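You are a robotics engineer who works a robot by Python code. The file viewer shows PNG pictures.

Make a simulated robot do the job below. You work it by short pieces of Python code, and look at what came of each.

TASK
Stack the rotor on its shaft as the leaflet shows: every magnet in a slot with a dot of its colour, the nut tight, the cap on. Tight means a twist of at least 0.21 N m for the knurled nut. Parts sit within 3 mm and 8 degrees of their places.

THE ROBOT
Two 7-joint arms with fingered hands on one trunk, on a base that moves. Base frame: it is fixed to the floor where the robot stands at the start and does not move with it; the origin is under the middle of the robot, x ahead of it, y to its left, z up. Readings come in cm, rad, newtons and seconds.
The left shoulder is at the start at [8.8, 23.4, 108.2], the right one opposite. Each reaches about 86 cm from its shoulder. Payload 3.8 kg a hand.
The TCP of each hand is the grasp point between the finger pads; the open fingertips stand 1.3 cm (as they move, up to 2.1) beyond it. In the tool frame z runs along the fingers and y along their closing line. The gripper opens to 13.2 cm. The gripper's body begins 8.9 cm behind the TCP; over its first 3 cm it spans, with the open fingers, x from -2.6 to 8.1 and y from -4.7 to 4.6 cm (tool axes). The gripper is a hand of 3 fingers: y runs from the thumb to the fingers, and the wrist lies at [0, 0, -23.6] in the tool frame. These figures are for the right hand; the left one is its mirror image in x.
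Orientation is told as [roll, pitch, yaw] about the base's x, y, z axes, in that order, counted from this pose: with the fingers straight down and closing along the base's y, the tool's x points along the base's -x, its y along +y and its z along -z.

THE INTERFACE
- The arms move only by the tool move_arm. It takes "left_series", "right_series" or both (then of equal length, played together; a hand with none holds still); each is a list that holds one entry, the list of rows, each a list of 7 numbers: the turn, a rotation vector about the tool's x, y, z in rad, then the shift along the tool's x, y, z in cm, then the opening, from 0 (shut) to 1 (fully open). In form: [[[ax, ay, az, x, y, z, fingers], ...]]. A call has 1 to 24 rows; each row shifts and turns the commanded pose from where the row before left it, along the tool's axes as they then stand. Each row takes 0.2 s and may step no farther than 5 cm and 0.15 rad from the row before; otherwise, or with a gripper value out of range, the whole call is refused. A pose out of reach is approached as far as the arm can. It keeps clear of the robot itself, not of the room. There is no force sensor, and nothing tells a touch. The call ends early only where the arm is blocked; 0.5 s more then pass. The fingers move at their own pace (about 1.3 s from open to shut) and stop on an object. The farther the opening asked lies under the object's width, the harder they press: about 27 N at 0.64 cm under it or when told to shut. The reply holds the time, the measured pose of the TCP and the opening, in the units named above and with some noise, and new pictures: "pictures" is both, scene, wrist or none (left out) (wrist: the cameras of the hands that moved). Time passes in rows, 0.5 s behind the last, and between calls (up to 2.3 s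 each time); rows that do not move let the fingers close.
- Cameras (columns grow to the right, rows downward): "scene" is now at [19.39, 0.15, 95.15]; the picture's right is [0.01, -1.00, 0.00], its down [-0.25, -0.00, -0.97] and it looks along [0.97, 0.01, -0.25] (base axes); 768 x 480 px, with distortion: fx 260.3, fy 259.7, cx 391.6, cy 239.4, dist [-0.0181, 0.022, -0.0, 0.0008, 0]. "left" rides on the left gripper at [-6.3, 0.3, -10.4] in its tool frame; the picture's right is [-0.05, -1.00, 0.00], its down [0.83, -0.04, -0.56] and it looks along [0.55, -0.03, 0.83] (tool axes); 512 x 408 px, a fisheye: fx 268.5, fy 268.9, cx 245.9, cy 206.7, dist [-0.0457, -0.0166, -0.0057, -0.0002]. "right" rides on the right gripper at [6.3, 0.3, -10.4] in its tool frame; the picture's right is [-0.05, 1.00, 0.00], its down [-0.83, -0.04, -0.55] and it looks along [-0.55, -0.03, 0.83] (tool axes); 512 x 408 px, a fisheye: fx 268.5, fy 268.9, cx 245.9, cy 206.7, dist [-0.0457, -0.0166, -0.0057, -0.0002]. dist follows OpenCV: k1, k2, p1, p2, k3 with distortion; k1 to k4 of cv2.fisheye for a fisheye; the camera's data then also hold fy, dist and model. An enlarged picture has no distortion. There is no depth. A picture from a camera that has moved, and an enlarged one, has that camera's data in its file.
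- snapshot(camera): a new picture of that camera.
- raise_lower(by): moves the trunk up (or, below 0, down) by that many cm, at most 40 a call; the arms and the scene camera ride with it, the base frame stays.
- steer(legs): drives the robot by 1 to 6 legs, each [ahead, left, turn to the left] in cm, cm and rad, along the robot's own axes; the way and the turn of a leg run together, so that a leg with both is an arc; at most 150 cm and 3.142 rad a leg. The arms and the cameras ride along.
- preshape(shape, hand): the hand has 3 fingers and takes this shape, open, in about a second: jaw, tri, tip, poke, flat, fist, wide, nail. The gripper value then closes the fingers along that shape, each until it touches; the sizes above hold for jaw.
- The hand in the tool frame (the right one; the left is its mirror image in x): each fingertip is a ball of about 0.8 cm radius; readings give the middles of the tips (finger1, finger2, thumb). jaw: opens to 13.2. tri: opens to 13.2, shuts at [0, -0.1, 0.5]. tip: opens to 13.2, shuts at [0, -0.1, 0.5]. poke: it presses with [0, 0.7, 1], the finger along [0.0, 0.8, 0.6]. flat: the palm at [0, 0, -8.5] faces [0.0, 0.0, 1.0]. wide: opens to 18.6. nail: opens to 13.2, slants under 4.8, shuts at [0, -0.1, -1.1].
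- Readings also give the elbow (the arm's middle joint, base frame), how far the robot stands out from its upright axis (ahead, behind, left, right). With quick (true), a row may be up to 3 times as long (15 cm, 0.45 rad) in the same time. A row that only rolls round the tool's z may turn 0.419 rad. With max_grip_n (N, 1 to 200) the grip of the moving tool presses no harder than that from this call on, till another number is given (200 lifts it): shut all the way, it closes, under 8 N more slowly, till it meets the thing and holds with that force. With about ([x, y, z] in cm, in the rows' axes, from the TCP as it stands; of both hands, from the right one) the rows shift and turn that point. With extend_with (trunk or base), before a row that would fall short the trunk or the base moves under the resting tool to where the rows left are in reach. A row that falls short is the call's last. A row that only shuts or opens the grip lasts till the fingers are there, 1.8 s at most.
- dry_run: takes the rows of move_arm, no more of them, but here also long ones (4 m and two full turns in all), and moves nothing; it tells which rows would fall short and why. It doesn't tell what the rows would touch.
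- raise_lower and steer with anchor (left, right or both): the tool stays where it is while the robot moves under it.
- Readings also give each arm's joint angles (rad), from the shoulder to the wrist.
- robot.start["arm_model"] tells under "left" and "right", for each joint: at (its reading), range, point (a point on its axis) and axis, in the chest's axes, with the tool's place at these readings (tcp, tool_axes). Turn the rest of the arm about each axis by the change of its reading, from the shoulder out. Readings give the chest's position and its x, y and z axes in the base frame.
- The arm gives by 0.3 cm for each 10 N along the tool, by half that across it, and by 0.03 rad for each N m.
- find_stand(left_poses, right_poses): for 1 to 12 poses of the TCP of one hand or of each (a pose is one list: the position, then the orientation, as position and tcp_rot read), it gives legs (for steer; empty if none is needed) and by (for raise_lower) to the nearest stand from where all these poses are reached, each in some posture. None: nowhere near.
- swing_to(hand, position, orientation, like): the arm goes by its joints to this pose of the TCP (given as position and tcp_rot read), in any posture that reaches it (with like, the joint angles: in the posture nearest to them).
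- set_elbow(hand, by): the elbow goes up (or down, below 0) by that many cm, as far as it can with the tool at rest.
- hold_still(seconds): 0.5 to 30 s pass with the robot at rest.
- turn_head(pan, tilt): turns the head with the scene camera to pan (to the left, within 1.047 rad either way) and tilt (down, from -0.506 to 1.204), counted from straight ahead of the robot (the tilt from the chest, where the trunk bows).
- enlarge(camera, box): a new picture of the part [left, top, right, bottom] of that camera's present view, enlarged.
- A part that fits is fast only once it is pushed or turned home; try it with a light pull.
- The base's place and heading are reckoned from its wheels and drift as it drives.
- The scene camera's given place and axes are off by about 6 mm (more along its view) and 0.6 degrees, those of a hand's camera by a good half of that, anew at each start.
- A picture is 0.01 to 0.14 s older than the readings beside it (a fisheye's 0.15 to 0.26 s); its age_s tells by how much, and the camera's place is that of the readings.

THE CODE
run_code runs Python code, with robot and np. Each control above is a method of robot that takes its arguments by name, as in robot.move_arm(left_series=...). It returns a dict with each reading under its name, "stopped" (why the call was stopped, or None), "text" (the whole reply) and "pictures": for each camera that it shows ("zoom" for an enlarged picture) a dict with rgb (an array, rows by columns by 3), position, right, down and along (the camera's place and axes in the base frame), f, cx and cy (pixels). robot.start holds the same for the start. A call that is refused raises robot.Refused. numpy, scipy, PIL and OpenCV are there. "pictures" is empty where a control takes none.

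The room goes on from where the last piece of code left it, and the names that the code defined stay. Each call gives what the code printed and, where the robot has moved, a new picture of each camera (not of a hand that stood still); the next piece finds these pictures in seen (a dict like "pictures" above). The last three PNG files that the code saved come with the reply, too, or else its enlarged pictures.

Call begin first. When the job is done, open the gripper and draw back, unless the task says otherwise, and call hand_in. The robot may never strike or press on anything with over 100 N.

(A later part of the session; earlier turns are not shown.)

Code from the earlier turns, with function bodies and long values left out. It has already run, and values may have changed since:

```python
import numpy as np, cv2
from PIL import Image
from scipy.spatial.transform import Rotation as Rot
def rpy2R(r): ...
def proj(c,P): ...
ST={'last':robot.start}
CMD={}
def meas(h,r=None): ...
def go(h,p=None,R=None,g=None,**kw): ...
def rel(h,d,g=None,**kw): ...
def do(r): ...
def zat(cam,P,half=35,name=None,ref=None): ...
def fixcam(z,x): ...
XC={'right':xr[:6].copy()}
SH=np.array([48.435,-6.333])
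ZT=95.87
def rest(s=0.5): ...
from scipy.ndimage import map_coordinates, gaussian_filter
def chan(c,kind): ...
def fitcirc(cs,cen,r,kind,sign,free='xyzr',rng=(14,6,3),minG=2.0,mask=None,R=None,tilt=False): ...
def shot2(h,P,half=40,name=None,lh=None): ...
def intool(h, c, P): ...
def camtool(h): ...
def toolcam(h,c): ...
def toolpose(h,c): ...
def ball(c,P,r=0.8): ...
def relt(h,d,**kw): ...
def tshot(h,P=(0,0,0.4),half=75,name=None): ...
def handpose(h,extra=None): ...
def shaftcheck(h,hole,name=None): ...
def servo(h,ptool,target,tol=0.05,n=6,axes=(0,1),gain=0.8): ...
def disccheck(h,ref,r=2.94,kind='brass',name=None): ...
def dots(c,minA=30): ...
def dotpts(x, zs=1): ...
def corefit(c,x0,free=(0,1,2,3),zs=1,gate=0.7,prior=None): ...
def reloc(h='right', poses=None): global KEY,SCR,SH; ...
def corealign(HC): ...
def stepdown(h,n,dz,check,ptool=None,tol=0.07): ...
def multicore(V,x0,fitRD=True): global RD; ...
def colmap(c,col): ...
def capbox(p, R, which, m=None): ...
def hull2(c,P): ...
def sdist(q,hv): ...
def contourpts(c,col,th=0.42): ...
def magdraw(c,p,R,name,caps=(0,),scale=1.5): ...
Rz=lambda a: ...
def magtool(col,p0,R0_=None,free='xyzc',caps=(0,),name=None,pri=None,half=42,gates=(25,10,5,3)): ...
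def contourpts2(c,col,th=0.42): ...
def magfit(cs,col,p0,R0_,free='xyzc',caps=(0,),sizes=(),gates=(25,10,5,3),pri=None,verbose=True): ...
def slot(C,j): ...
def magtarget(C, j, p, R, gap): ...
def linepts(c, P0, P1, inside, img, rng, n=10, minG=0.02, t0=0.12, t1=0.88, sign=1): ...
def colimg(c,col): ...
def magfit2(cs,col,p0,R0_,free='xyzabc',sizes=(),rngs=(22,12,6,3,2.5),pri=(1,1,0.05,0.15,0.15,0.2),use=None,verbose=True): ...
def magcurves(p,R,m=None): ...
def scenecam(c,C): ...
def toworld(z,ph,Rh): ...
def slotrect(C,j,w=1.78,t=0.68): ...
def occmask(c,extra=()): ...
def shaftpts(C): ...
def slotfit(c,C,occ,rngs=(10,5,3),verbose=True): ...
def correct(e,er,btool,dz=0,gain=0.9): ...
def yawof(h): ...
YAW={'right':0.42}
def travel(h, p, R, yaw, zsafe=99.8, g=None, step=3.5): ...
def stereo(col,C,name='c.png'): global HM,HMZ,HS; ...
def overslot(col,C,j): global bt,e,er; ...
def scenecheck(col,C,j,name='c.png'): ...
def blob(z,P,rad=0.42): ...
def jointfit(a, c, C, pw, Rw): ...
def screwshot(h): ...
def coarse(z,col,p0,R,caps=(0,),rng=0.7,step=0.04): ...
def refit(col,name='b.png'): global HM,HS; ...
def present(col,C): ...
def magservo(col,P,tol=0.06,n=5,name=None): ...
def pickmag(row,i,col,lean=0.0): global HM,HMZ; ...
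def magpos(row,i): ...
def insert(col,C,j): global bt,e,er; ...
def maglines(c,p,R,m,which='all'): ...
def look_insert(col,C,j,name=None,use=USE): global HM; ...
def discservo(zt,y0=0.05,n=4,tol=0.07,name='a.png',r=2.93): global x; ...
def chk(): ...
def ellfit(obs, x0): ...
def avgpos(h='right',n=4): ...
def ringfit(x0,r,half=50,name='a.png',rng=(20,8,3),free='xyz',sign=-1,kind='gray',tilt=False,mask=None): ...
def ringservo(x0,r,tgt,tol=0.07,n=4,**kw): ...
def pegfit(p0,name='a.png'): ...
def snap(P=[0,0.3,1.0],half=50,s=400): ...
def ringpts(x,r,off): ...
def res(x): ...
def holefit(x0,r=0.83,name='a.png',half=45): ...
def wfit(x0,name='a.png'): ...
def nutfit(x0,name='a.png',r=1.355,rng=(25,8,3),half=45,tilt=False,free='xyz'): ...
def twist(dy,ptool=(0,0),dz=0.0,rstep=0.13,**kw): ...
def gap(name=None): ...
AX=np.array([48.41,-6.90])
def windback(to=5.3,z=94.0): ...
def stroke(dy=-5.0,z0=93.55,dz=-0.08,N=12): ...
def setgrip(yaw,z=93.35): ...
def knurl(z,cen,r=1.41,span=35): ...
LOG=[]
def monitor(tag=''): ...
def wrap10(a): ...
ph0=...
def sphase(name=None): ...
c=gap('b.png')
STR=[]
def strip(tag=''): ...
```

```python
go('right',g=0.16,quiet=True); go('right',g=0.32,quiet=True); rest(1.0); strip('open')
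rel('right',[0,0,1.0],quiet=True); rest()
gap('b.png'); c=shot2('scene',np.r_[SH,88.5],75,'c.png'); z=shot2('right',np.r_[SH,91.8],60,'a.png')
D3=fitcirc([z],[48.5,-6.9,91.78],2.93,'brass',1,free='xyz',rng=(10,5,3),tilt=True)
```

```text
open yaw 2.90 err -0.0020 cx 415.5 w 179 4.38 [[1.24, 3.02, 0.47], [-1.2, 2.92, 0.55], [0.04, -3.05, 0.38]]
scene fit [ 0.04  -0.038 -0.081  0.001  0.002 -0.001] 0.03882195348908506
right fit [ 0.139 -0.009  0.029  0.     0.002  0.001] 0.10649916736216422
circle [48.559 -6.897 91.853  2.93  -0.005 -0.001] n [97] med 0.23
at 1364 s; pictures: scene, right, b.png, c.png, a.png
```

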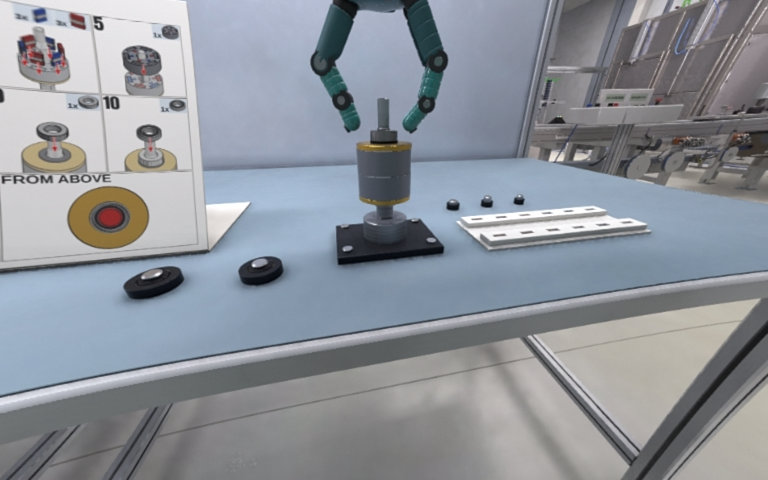

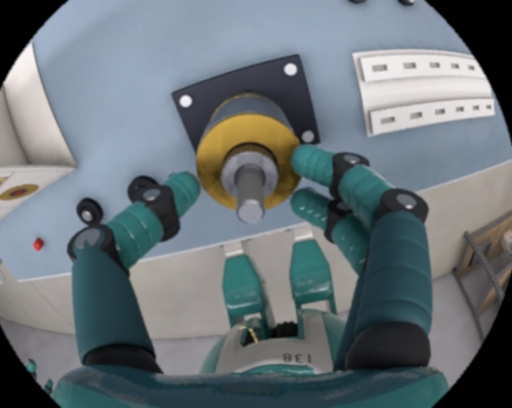

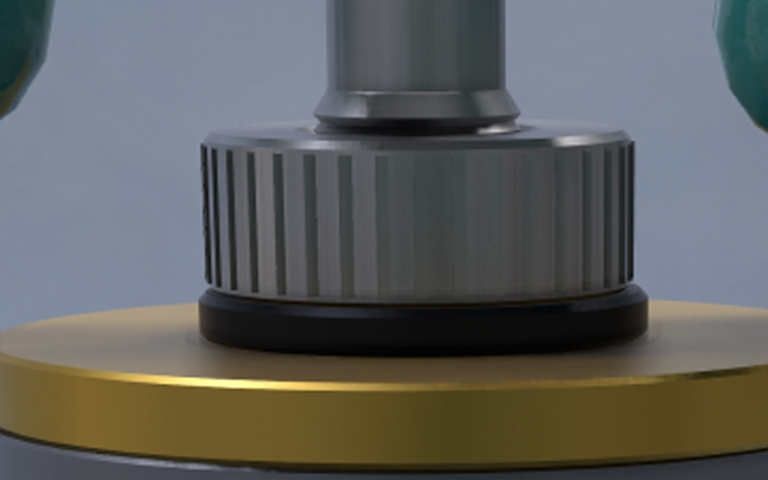

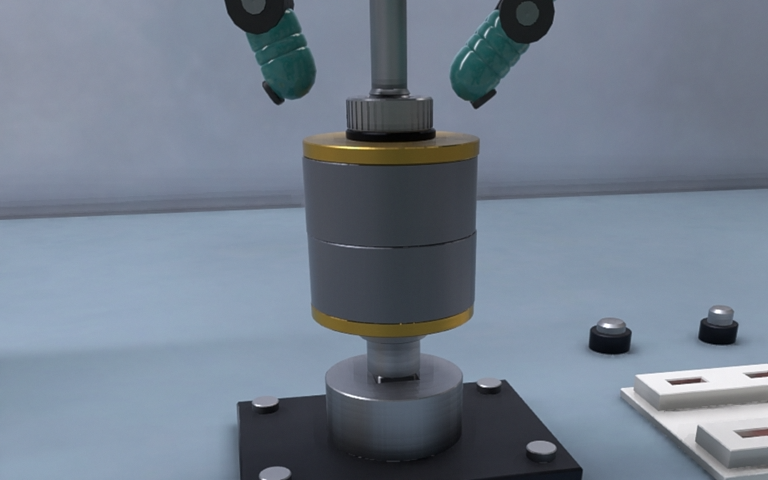

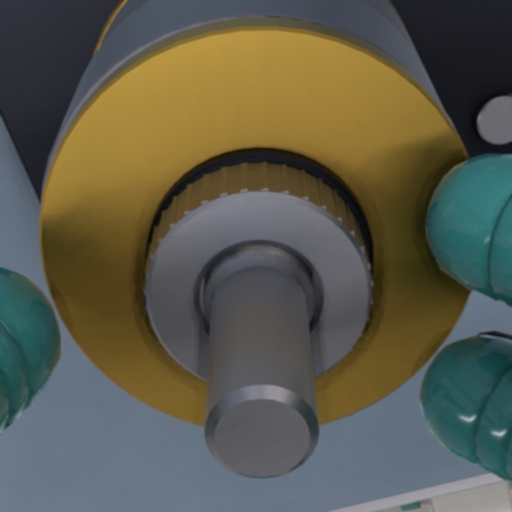

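```python
import io,contextlib
def quiet(f,*a,**k):
    with contextlib.redirect_stdout(io.StringIO()): return f(*a,**k)
def yerr(r=None): return Rot.from_matrix(meas('right',r)[1]@CMD['right']['R'].T).as_rotvec()[2]
def camerr():
    pp,Rh,a2=quiet(handpose,'right'); return Rot.from_matrix(Rh@CMD['right']['R'].T).as_rotvec()[2]
def nutpos():
    pp,Rh,a2=quiet(handpose,'right'); z=tshot('right',[0,0,0.3],45)
    t=Rh.T@(np.r_[48.56,-6.89,ZT]-pp); y=quiet(fitcirc,[z],t,0.49,'gray',0,free='xy',rng=(14,5,3)) 
    return pp,y
def trial(dy=-0.17,ex=0.1,g=0.12,N=27,z=93.3,yaw=3.3,nrow=1,press=0.0):
    go('right',R=rpy2R([0,0,yaw]),g=0.3,quiet=True); YAW['right']=yaw; rest()
    pp,Rh=quiet(servo,'right',[ex,-0.05,0],[48.56,-6.89,z],tol=0.06,n=5,axes=(0,1,2),gain=0.7)
    print('nut in tool',(Rh.T@(np.r_[48.56,-6.89,93.1]-pp)).round(2))
    quiet(strip,'before')
    go('right',g=g,max_grip_n=N,quiet=True); rest(); e0=yerr(); print('shut',ST['last']['right_fingertips'])
    if press: rel('right',[0,0,-press],quiet=True)
    r=do(robot.move_arm(right_series=[[[0,0,-dy/nrow,0,0,0,g]]*nrow])); CMD['right']['R']=CMD['right']['R']@Rot.from_rotvec([0,0,-dy]).as_matrix(); YAW['right']+=dy
    e1=yerr(); c1=camerr(); rest(); e2=yerr(); c2=camerr(); ft=ST['last']['right_fingertips']
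    go('right',g=0.3,quiet=True); rest(); e3=yerr(); c3=camerr()
    if press: rel('right',[0,0,press],quiet=True)
    print('err before %.4f | end %.4f cam %.4f | later %.4f cam %.4f | open %.4f cam %.4f'%(e0,e1,c1,e2,c2,e3,c3),ft)
    quiet(strip,'after')
STR=[]
trial(); trial(dy=-0.17,ex=0.2)
Image.fromarray(np.vstack([cv2.resize(s,None,fx=1.3,fy=2) for s in STR])).save('a.png')
```

```text
nut in tool [ 0.09 -0.05  0.2 ]
shut [[1.19, 1.76, 0.43], [-1.18, 1.67, 0.39], [0.0, -1.78, 0.25]]
err before -0.0038 | end 0.0030 cam 0.0355 | later 0.0030 cam 0.0032 | open -0.0040 cam -0.0017 [[1.19, 1.63, 0.48], [-1.18, 1.67, 0.39], [0.0, -1.78, 0.25]]
nut in tool [ 0.25 -0.06  0.17]
shut [[1.2, 1.77, 0.38], [-1.19, 1.47, 0.24], [0.02, -1.86, 0.22]]
err before -0.0058 | end -0.0050 cam 0.0738 | later -0.0050 cam -0.0030 | open -0.0090 cam -0.0055 [[1.18, 1.76, 0.36], [-1.19, 1.47, 0.24], [0.02, -1.86, 0.22]]
at 1386 s; pictures: scene, right, a.png
```

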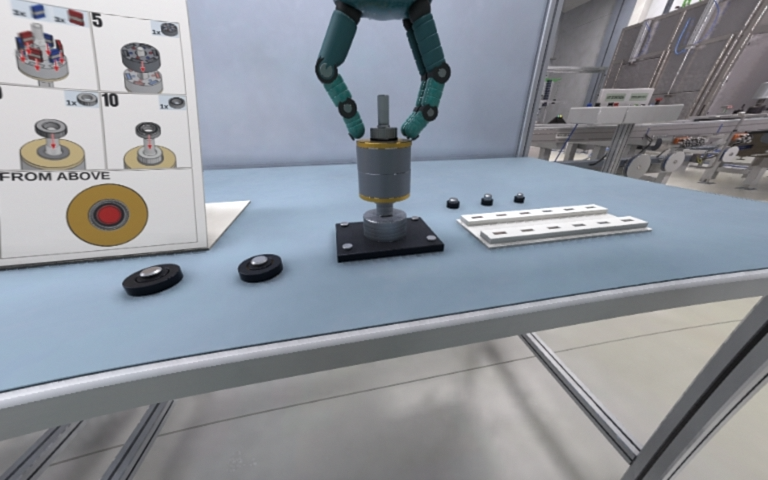

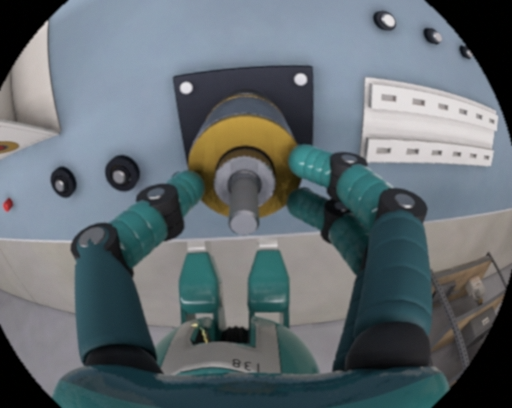

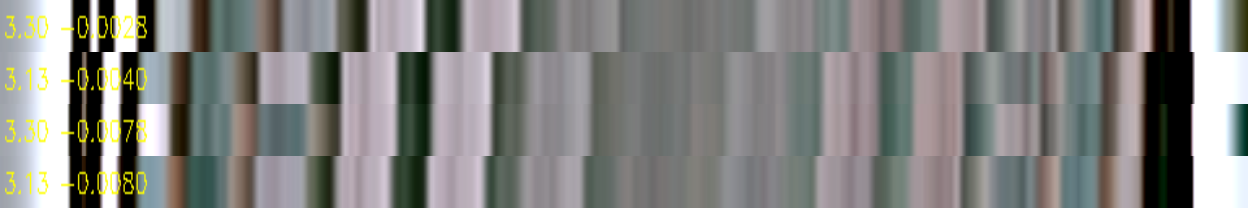

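```python
def ribs():
    c=gap(); g=c['rgb'].astype(float).mean(2)
    prof=g[185:255].mean(0); d=np.gradient(gaussian_filter(prof,0.8))
    def sub(i,a): 
        y0,y1,y2=a[i-1],a[i],a[i+1]; return i+0.5*(y0-y2)/(y0-2*y1+y2+1e-9)
    row=gaussian_filter(g[30:75].mean(0),1); ds=np.abs(np.gradient(row)); l=sub(305+ds[305:355].argmax(),ds); r_=sub(480+ds[480:535].argmax(),ds); cx=(l+r_)/2
    th=np.radians(np.arange(-62,62.01,0.1)); Rr=213.; u=cx+2.0+Rr*np.sin(th)/(1-0.05*np.cos(th))
    pr=np.interp(u,np.arange(768),prof); pr=pr-gaussian_filter(pr,50)
    w=np.hanning(len(th)); ph=np.degrees(np.angle((pr*w*np.exp(-1j*36*th)).sum()))/36
    # height of the knurl's top edge over the washer's foot
    col=gaussian_filter(g[:,int(cx)-50:int(cx)+50].mean(1),0.8); dv=np.gradient(col)
    top=sub(130+(-dv[130:175]).argmax(),-dv); foot=sub(335+dv[335:375].argmax(),dv)
    return ph,foot-top,pr,(r_-l)
RB=[]
def trial(dy=-0.17,ex=0.1,ey=-0.05,g=0.12,N=27,z=93.3,yaw=3.3,nrow=1,press=0.0,**kw):
    go('right',R=rpy2R([0,0,yaw]),g=0.3,quiet=True); YAW['right']=yaw; rest()
    pp,Rh=quiet(servo,'right',[ex,ey,0],[48.56,-6.89,z],tol=0.05,n=6,axes=(0,1,2),gain=0.7)
    a=ribs()
    go('right',g=g,max_grip_n=N,quiet=True); rest(); f0=np.array(ST['last']['right_fingertips'])[:,1]
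    if press: rel('right',[0,0,-press],quiet=True)
    r=do(robot.move_arm(right_series=[[[0,0,-dy/nrow,0,0,0,g]]*nrow],**kw)); CMD['right']['R']=CMD['right']['R']@Rot.from_rotvec([0,0,-dy]).as_matrix(); YAW['right']+=dy
    rest(); e2=yerr(); q2=ST['last']['right_joint angles'][6]; c2=camerr(); f1=np.array(ST['last']['right_fingertips'])[:,1]
    go('right',g=0.3,quiet=True); rest(); e3=yerr(); q3=ST['last']['right_joint angles'][6]; c3=camerr()
    if press: rel('right',[0,0,press],quiet=True)
    go('right',R=rpy2R([0,0,yaw]),quiet=True); YAW['right']=yaw; rest()
    b=ribs(); RB.extend([a,b])
    print('nut',(Rh.T@(np.r_[48.56,-6.89,93.1]-pp)).round(2),'give %.4f cam %.4f q7 %.3f'%(e2-e3,c2-c3,q3-q2),'ribs %.1f->%.1f  d %.1f  h %.2f %.2f'%(a[0],b[0],(b[0]-a[0]+1)%10-1,a[1],b[1]),f0,f1)
trial(ex=0.08); trial(ex=0.0); trial(ex=0.08,g=0.095)
def showrb(n=12):
    im=np.vstack([np.repeat(np.clip(128+r[2]*8,0,255).astype(np.uint8)[None],24,0) for r in RB[-n:]]); Image.fromarray(im).save('a.png')
showrb()
```

```text
nut [ 0.12 -0.03  0.19] give 0.0020 cam 0.0037 q7 0.006 ribs -2.2->-1.0  d 1.2  h 224.01 224.75 [ 1.68  1.65 -1.82] [ 1.59  1.68 -1.82]
nut [ 0.05 -0.05  0.15] give 0.0070 cam 0.0059 q7 0.005 ribs -0.8->-0.0  d 0.8  h 224.05 225.88 [ 1.56  1.64 -1.87] [ 1.34  1.68 -1.87]
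nut [ 0.12 -0.01  0.21] give 0.0040 cam 0.0024 q7 0.004 ribs 0.1->1.0  d 0.9  h 224.43 224.58 [ 1.69  1.72 -1.82] [ 1.6   1.72 -1.82]
at 1414 s; pictures: scene, right, a.png
```

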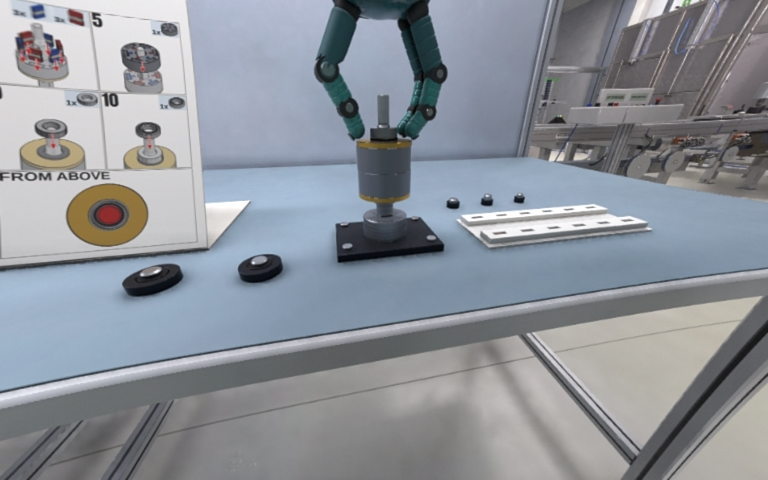

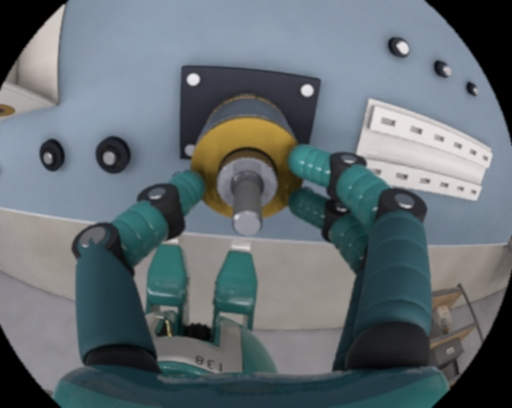

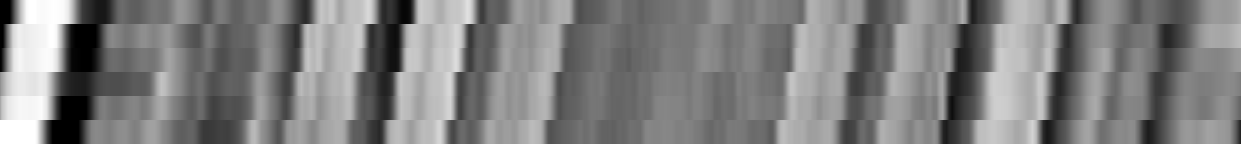

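```python
trial(dy=-0.41,ex=0.08,yaw=3.4)
trial(dy=-0.82,ex=0.08,yaw=3.4,nrow=2)
showrb(); gap('b.png');
```

```text
nut [ 0.1  -0.02  0.16] give -0.0010 cam 0.0006 q7 0.004 ribs 1.2->-4.3  d 4.5  h 223.93 223.99 [ 1.61  1.68 -1.75] [ 1.6   1.8  -1.75]
nut [ 0.13 -0.08  0.16] give 0.0100 cam 0.0118 q7 0.007 ribs -4.4->-3.7  d 0.6  h 223.94 210.24 [ 1.53  1.31 -1.05] [ 1.61  1.22 -1.33]
at 1436 s; pictures: scene, right, a.png, b.png
```

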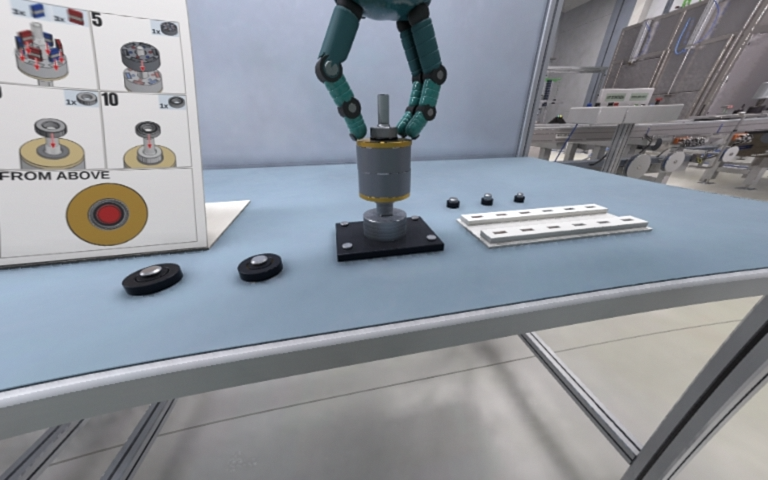

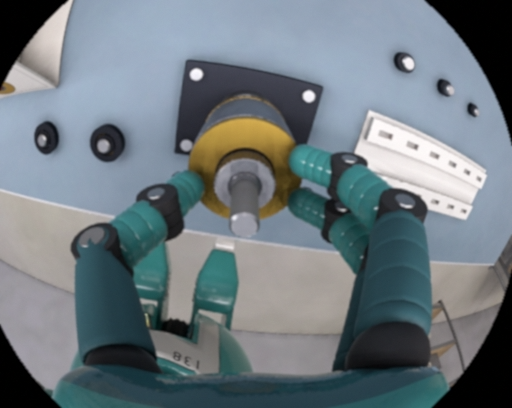

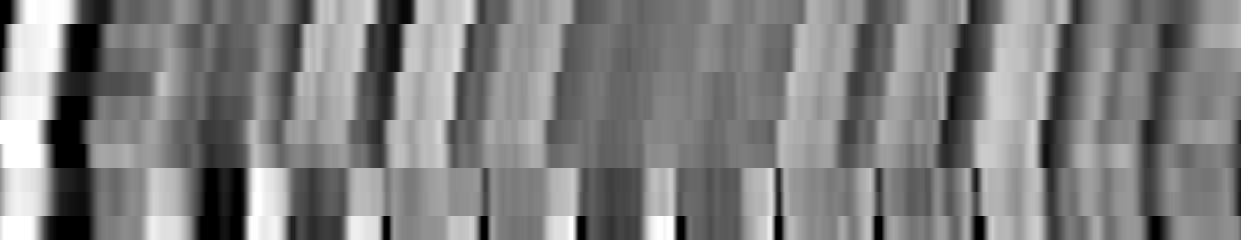

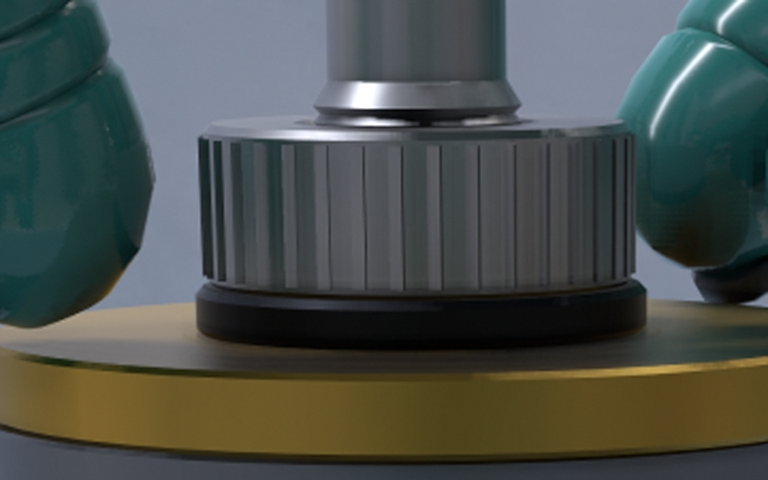

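```python
def Rg(yaw,dl=0.05): return rpy2R([0,0,yaw])@Rot.from_rotvec([-dl,0,0]).as_matrix()
go('right',R=Rg(3.35),g=0.3,quiet=True); YAW['right']=3.35; rest()
pp,Rh=servo('right',[0.07,-0.03,0.4],[48.56,-6.89,92.82],tol=0.04,n=7,axes=(0,1,2),gain=0.7)
sc=[gap()['rgb']]
go('right',g=0.12,max_grip_n=27,quiet=True); rest(); print(ST['last']['right_fingertips'])
sc.append(zat('scene',np.r_[SH,92.6],18)['rgb']); tshot('right',[0,0,0.3],55,'a.png')
Image.fromarray(np.hstack(sc)).save('b.png')
```

```text
handpose [48.489 -6.994 93.238] [ 0.051 -0.003 -2.937] rms 0.28732251499682393 reading [48.48 -6.92 93.22]
   err [ 0.006  0.081 -0.016]
handpose [48.481 -6.996 93.23 ] [ 0.051 -0.003 -2.937] rms 0.26989561646611254 reading [48.48 -6.92 93.22]
   err [ 0.013  0.082 -0.009]
handpose [48.4   -6.873 93.317] [ 0.051 -0.002 -2.938] rms 0.30159060557158757 reading [48.42 -6.69 93.36]
   err [ 0.094 -0.041 -0.096]
handpose [48.483 -6.901 93.22 ] [ 0.05  -0.002 -2.938] rms 0.2807772980558681 reading [48.47 -6.75 93.13]
   err [ 0.011 -0.013  0.001]
[[1.18, 1.74, 0.35], [-1.18, 1.76, 0.3], [0.05, -1.67, 0.17]]
at 1441 s; pictures: scene, right, a.png, b.png
```

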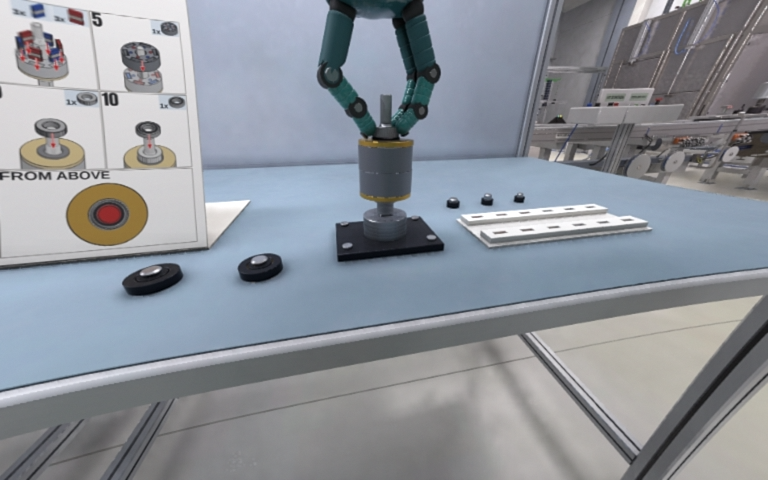

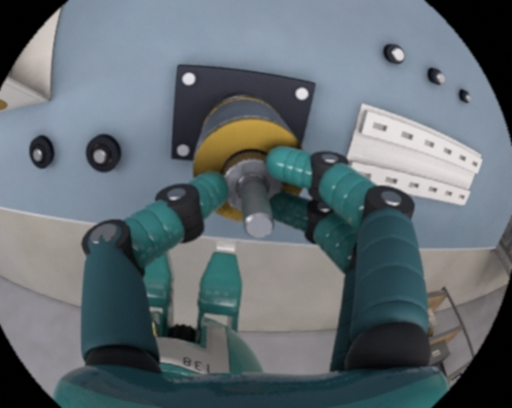

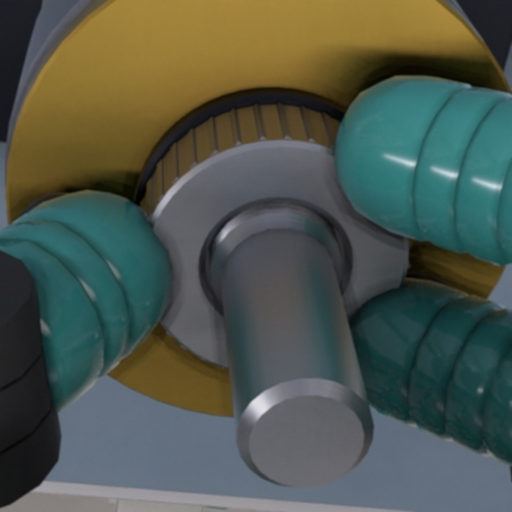

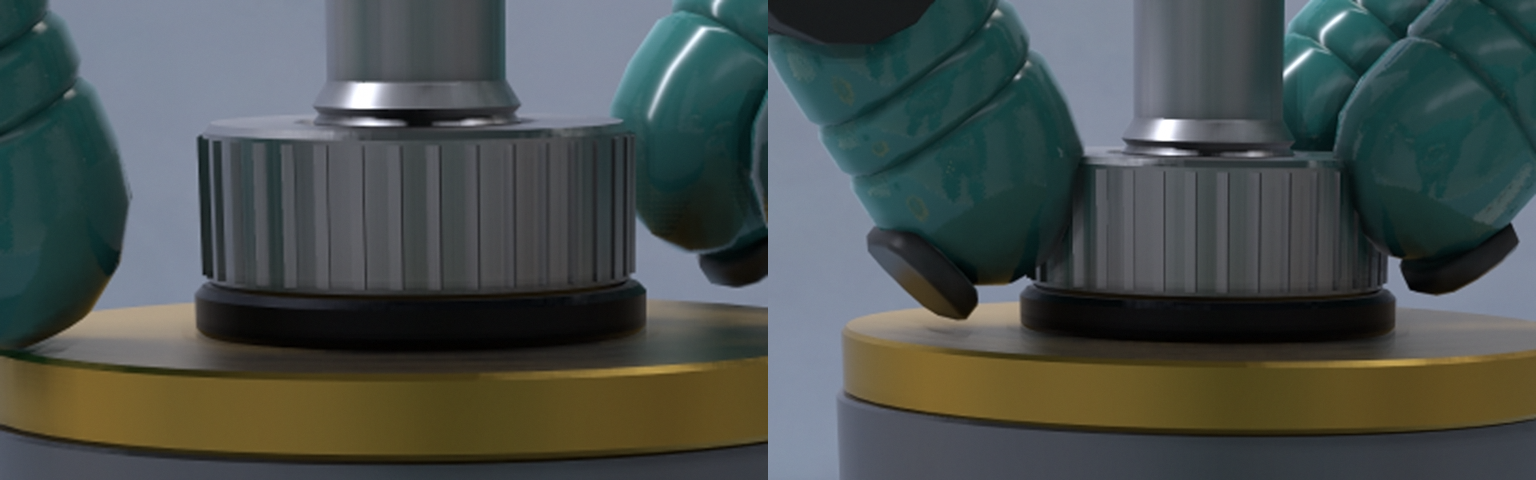

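```python
def roll(dy,g,nrow=1,dz=0.0):
    r=do(robot.move_arm(right_series=[[[0,0,-dy/nrow,0,0,dz/nrow,g]]*nrow])); c=CMD['right']
    c['p']=c['p']+c['R']@np.array([0,0,dz]); c['R']=c['R']@Rot.from_rotvec([0,0,-dy]).as_matrix(); YAW['right']+=dy
def state():
    rest(); e=np.mean([yerr(),(rest() and yerr())]); return e,camerr(),ST['last']['right_joint angles'][6]
roll(-0.35,0.12,dz=0.08); s1=state(); print(ST['last']['right_fingertips'])
sc=[zat('scene',np.r_[SH,92.6],18)['rgb']]; tshot('right',[0,0,0.3],55,'c.png')
go('right',g=0.3,quiet=True); s2=state(); print(np.array(s1)-s2)
rel('right',[0,0,0.15],quiet=True); go('right',R=Rg(3.35),quiet=True); YAW['right']=3.35; rest()
b=ribs(); RB.append(b); print(b[0]); showrb(); sc.append(gap()['rgb']); Image.fromarray(np.hstack(sc)).save('b.png')
```

```text
[[1.2, 1.44, 0.28], [-1.19, 1.84, 0.35], [0.05, -1.67, 0.17]]
[ 0.     0.001 -0.001]
-2.1637028203902964
at 1447 s; pictures: scene, right, c.png, a.png, b.png
```

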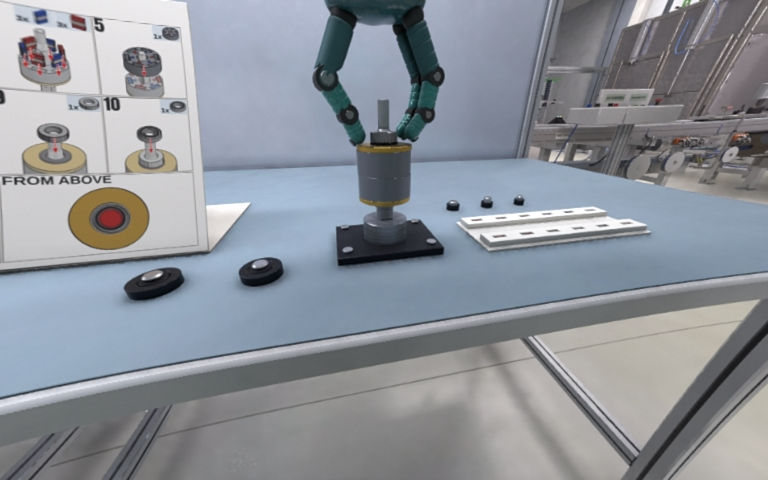

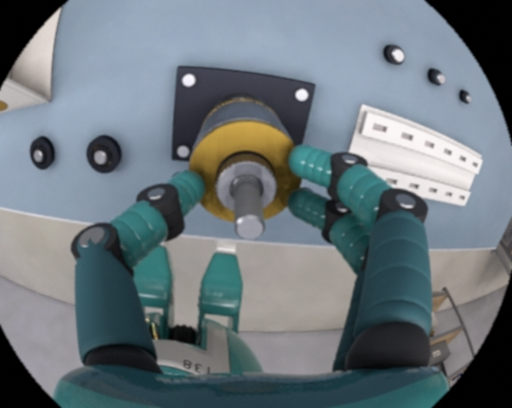

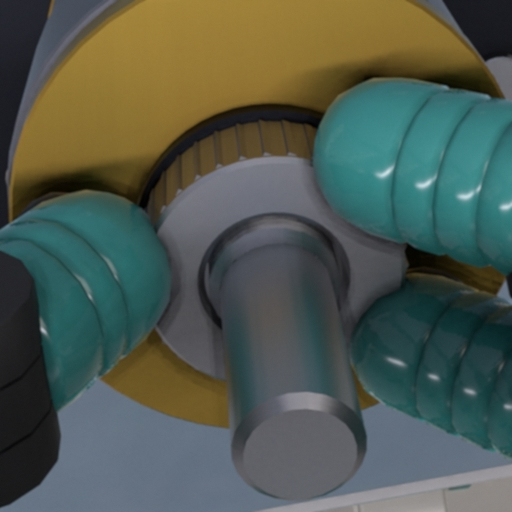

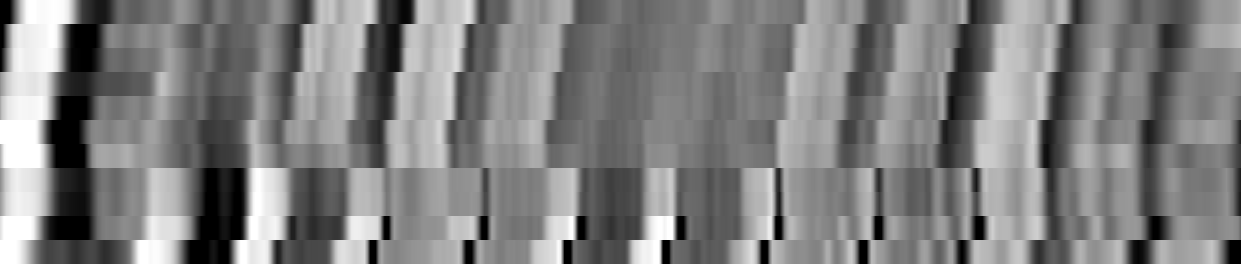

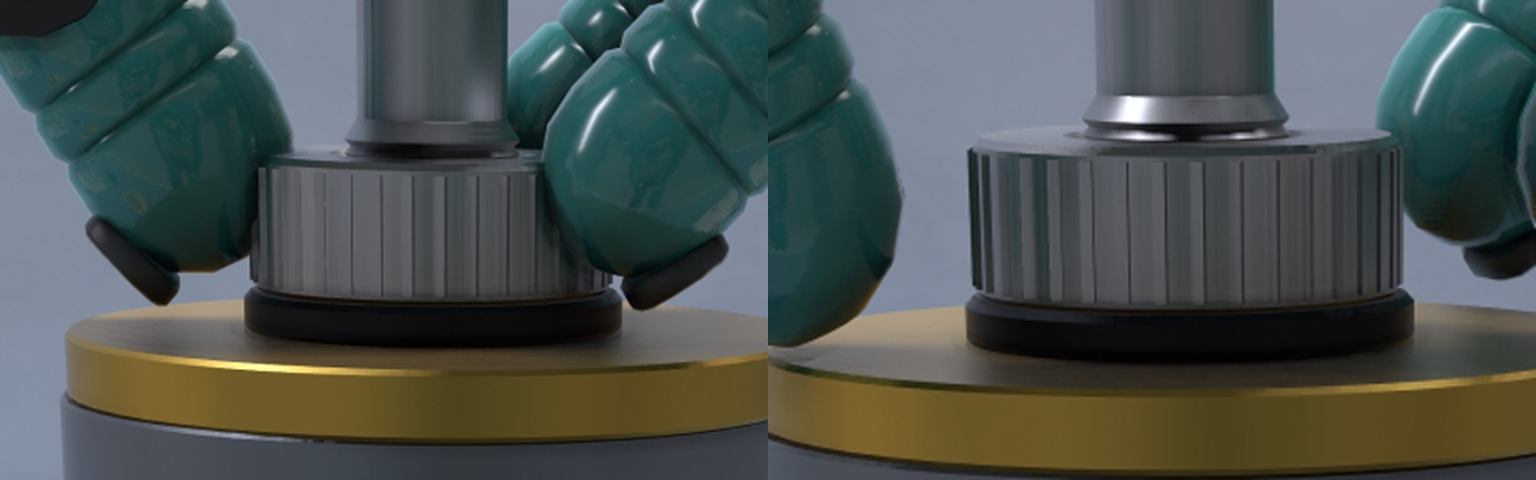

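```python
go('right',CMD['right']['p']+[0,0,0.5],rpy2R([0,0,3.3]),g=0.62,quiet=True); YAW['right']=3.3
rel('right',[0,0,-2.6],step=0.8,quiet=True); rest()
pp,Rh=quiet(servo,'right',[0,0,0],[48.56,-6.89,91.2],tol=0.06,n=4,axes=(0,1,2),gain=0.7); print(pp)
def lag(): 
    rest(); pp,Rh,a2=quiet(handpose,'right'); return round(pp[2]-CMD['right']['p'][2],3),round(meas('right')[0][2]-CMD['right']['p'][2],3),round(pp[2],2),np.array(ST['last']['right_fingertips'])[:,1:].ravel()
print('free',lag())
go('right',g=0.36,max_grip_n=15,quiet=True); print('shut',lag())
for k in range(8):
    rel('right',[0,0,-0.25],quiet=True); l=lag(); print(k,l)
    if l[1]>1.3: break
zat('scene',np.r_[SH,90],45,'b.png')
rel('right',[0,0,0.0],g=0.62,quiet=True); print('open',lag())
```

```text
[48.542 -6.936 91.181]
free (np.float64(0.179), np.float64(0.136), np.float64(91.18), array([ 4.88,  0.39,  4.8 ,  0.53, -4.9 ,  0.42]))
shut (np.float64(0.163), np.float64(0.126), np.float64(91.17), array([ 3.26,  0.47,  3.3 ,  0.5 , -3.44,  0.42]))
0 (np.float64(0.371), np.float64(0.386), np.float64(91.13), array([ 3.26,  0.47,  3.3 ,  0.5 , -3.44,  0.42]))
1 (np.float64(0.555), np.float64(0.596), np.float64(91.06), array([ 3.26,  0.47,  3.3 ,  0.5 , -3.45,  0.34]))
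2 (np.float64(0.746), np.float64(0.736), np.float64(91.0), array([ 3.26,  0.47,  3.3 ,  0.5 , -3.45,  0.34]))
PROBLEM None []
right t 1457.2 pos [48.42 -6.71 90.94] rpy [-0.003  0.001 -2.99 ] w 5.1 err [-0.053  0.202  0.936] rerr [ 0.003 -0.001 -0.007] stopped None
Traceback (most recent call last):
  File "code183", line 10, in <module>
    rel('right',[0,0,-0.25],quiet=True); l=lag(); print(k,l)
    ~~~^^^^^^^^^^^^^^^^^^^^^^^^^^^^^^^^
  File "code8", line 38, in rel
    def rel(h,d,g=None,**kw): return go(h,CMD[h]['p']+np.array(d,float),None,g,**kw)
                                     ~~^^^^^^^^^^^^^^^^^^^^^^^^^^^^^^^^^^^^^^^^^^^^^
  File "code8", line 37, in go
    def go(h,p=None,R=None,g=None,**kw): return path(h,[(p,R,g)],**kw)
                                                ~~~~^^^^^^^^^^^^^^^^^^
  File "code19", line 13, in path
    print('PROBLEM',r['stopped'],[l for l in r['text'].split('\n') if 'reach' in l or 'short' in l or 'block' in l]); status(h); sync(h); raise Short()
                                                                                                                                          ^^^^^^^^^^^^^
Short
at 1457 s; pictures: scene, right, 3169_zoom.png, 3172_zoom.png, 3175_zoom.png
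```

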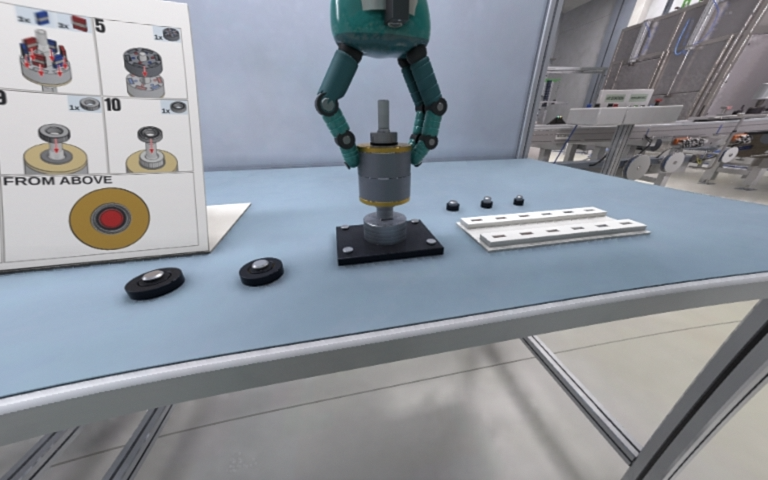

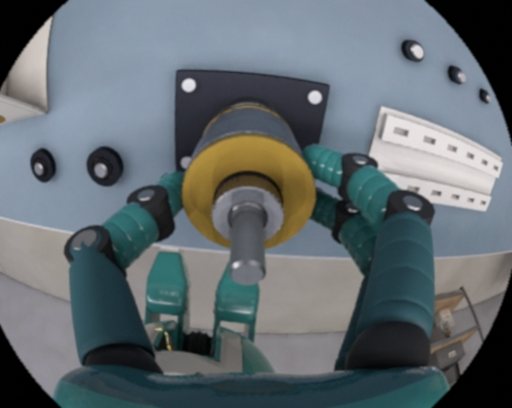

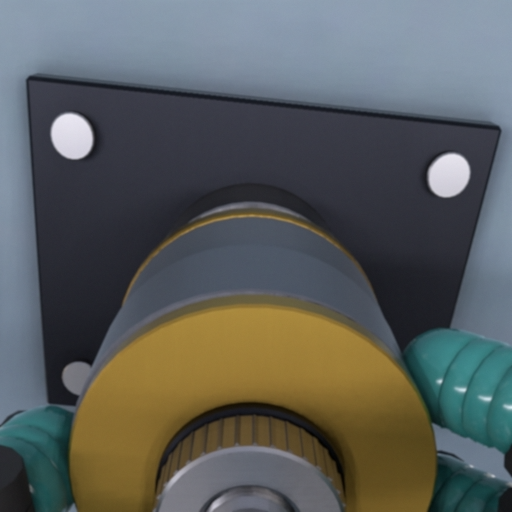

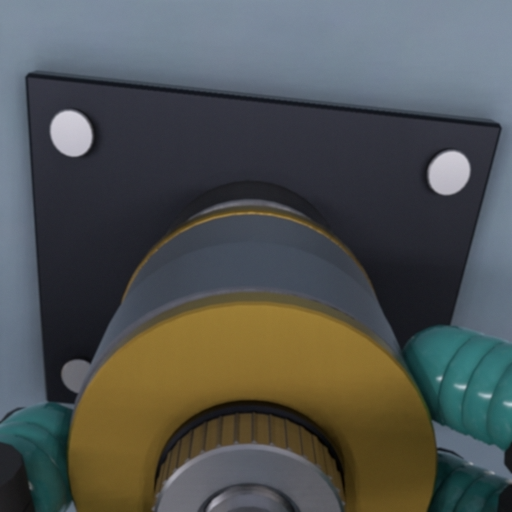

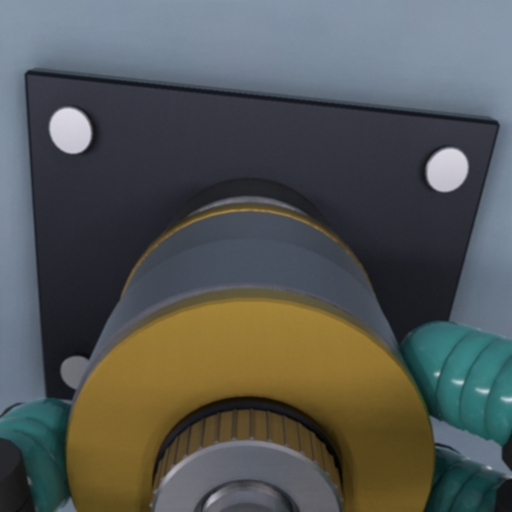

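```python
CMD['right']=dict(p=np.array([48.473,-6.912,90.004]),R=rpy2R([0,0,3.3]),g=0.36)
rel('right',[0,0,1.0],step=0.3,quiet=True,tol=1.5); print(lag())
print('start',state())
for k in range(7):
    roll(-0.03,0.36); s=state(); print(k,np.round(s,4),np.array(ST['last']['right_fingertips'])[:,1])
    if s[0]>0.022: break
s1=s
go('right',g=0.62,quiet=True); s2=state(); print('open',np.round(s2,4),np.array(s1)-s2)
```

```text
(np.float64(0.142), np.float64(0.086), np.float64(91.15), array([ 3.26,  0.47,  3.3 ,  0.5 , -3.45,  0.34]))
start (np.float64(-0.009826650290060744), np.float64(-0.006511926538232984), -0.394)
0 [-0.003 -0.001 -0.372] [ 3.26  3.3  -3.45]
1 [-0.004 -0.002 -0.339] [ 3.26  3.45 -3.45]
2 [ 0.     0.002 -0.312] [ 3.26  3.33 -3.45]
3 [ 0.004  0.005 -0.288] [ 3.26  3.38 -3.45]
4 [ 0.008  0.009 -0.258] [ 3.26  3.38 -3.45]
5 [ 0.009  0.009 -0.229] [ 3.26  3.43 -3.64]
6 [ 0.009  0.01  -0.197] [ 3.26  3.43 -3.48]
open [-0.006 -0.006 -0.187] [ 0.016  0.017 -0.01 ]
at 1474 s; pictures: scene, right, 3207_zoom.png, 3211_zoom.png, 3215_zoom.png
```

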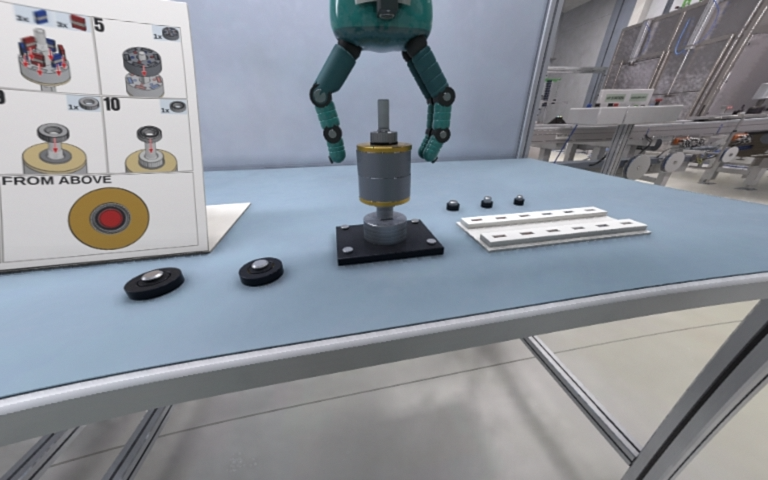

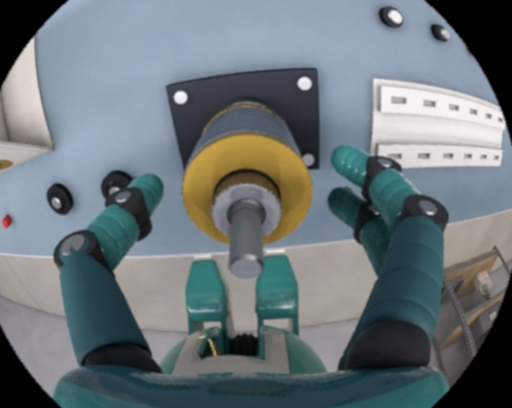

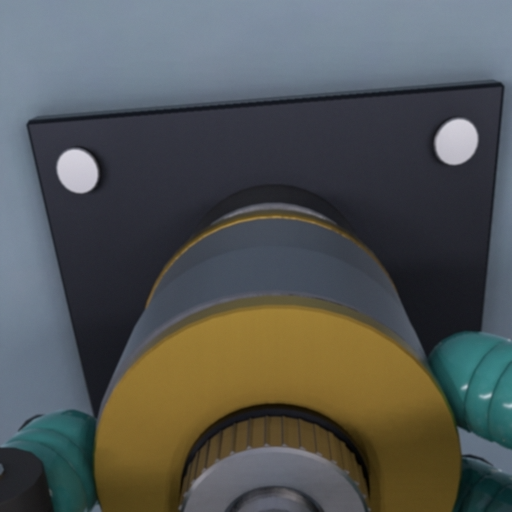

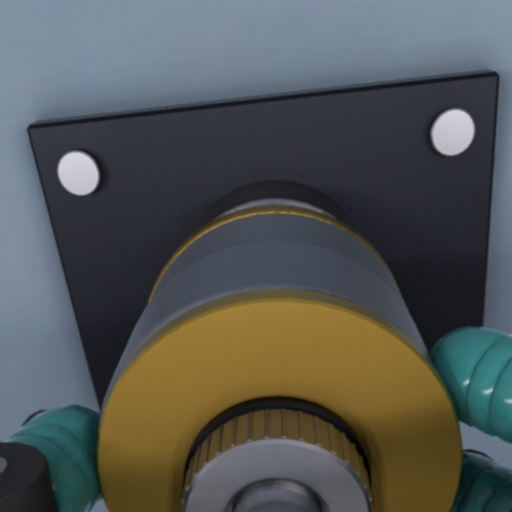

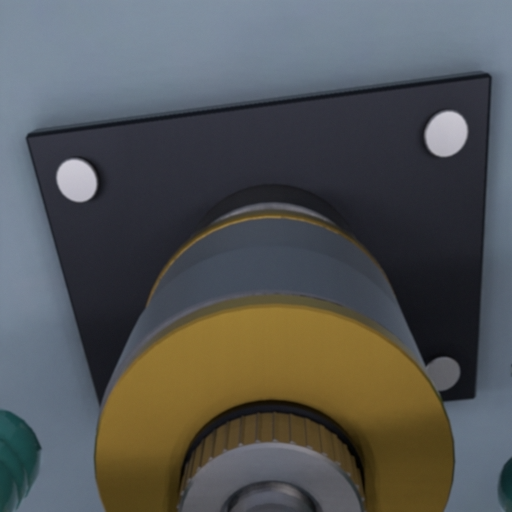

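```python
go('right',np.r_[AX,94.0],step=1,quiet=True); go('right',g=0.3,quiet=True)
def cap(ex=0.08,ey=-0.03,zb=92.78,dl=0.05,g=0.0,N=200,press=0.0,n=8,st=0.03,yaw=3.3,pic=None,gopen=0.3):
    go('right',R=Rg(yaw,dl),g=gopen,quiet=True); YAW['right']=yaw; rest()
    pp,Rh=quiet(servo,'right',[ex,ey,0.4],[48.56,-6.89,zb],tol=0.05,n=7,axes=(0,1,2),gain=0.7)
    a=ribs()
    go('right',g=g,max_grip_n=N,quiet=True); rest()
    if press: rel('right',[0,0,-press],quiet=True,tol=2)
    rest(); f0=np.array(ST['last']['right_fingertips'])[:,1:].ravel(); E=[yerr()]
    for k in range(n):
        roll(-st,g); rest(); E.append(yerr())
        if ST['last']['right_fingertips'][0][1]<1.1: break
    s1=state(); f1=np.array(ST['last']['right_fingertips'])[:,1:].ravel()
    if pic: zat('scene',np.r_[SH,92.6],20,pic)
    if press: rel('right',[0,0,press],g=gopen,quiet=True,tol=2)
    else: go('right',g=gopen,quiet=True)
    s2=state()
    rel('right',[0,0,0.15],quiet=True); go('right',R=Rg(yaw,dl),quiet=True); YAW['right']=yaw; rest()
    b=ribs(); RB.extend([a,b])
    print('nut',(Rh.T@(np.r_[48.56,-6.89,93.1]-pp)).round(2),'E',(np.array(E)*1000).round(0),'recoil',((np.array(s1)-s2)*1000).round(1),'ribs %.1f->%.1f'%(a[0],b[0]),'\n   ',f0,f1)
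cap(press=0.15,pic='b.png')
cap(press=0.15,g=0.12,N=200,pic='c.png')
showrb()
```

```text
nut [0.07 0.   0.09] E [-7.  2.] recoil [ 2.1  4.5 -5. ] ribs -0.6->-3.0 
    [ 1.01  0.61  1.18  0.66 -1.53 -0.04] [ 1.01  0.61  1.18  0.66 -1.47  0.03]
nut [ 0.09 -0.    0.13] E [-8.  0. -1. -1. -1.  0.  1.  3. -2.] recoil [ 3.2  2.7 -5. ] ribs -3.0->-2.0 
    [ 1.57  0.39  1.76  0.47 -1.71  0.27] [ 1.6   0.51  1.46  0.43 -1.1  -0.09]
at 1506 s; pictures: scene, right, b.png, c.png, a.png
```

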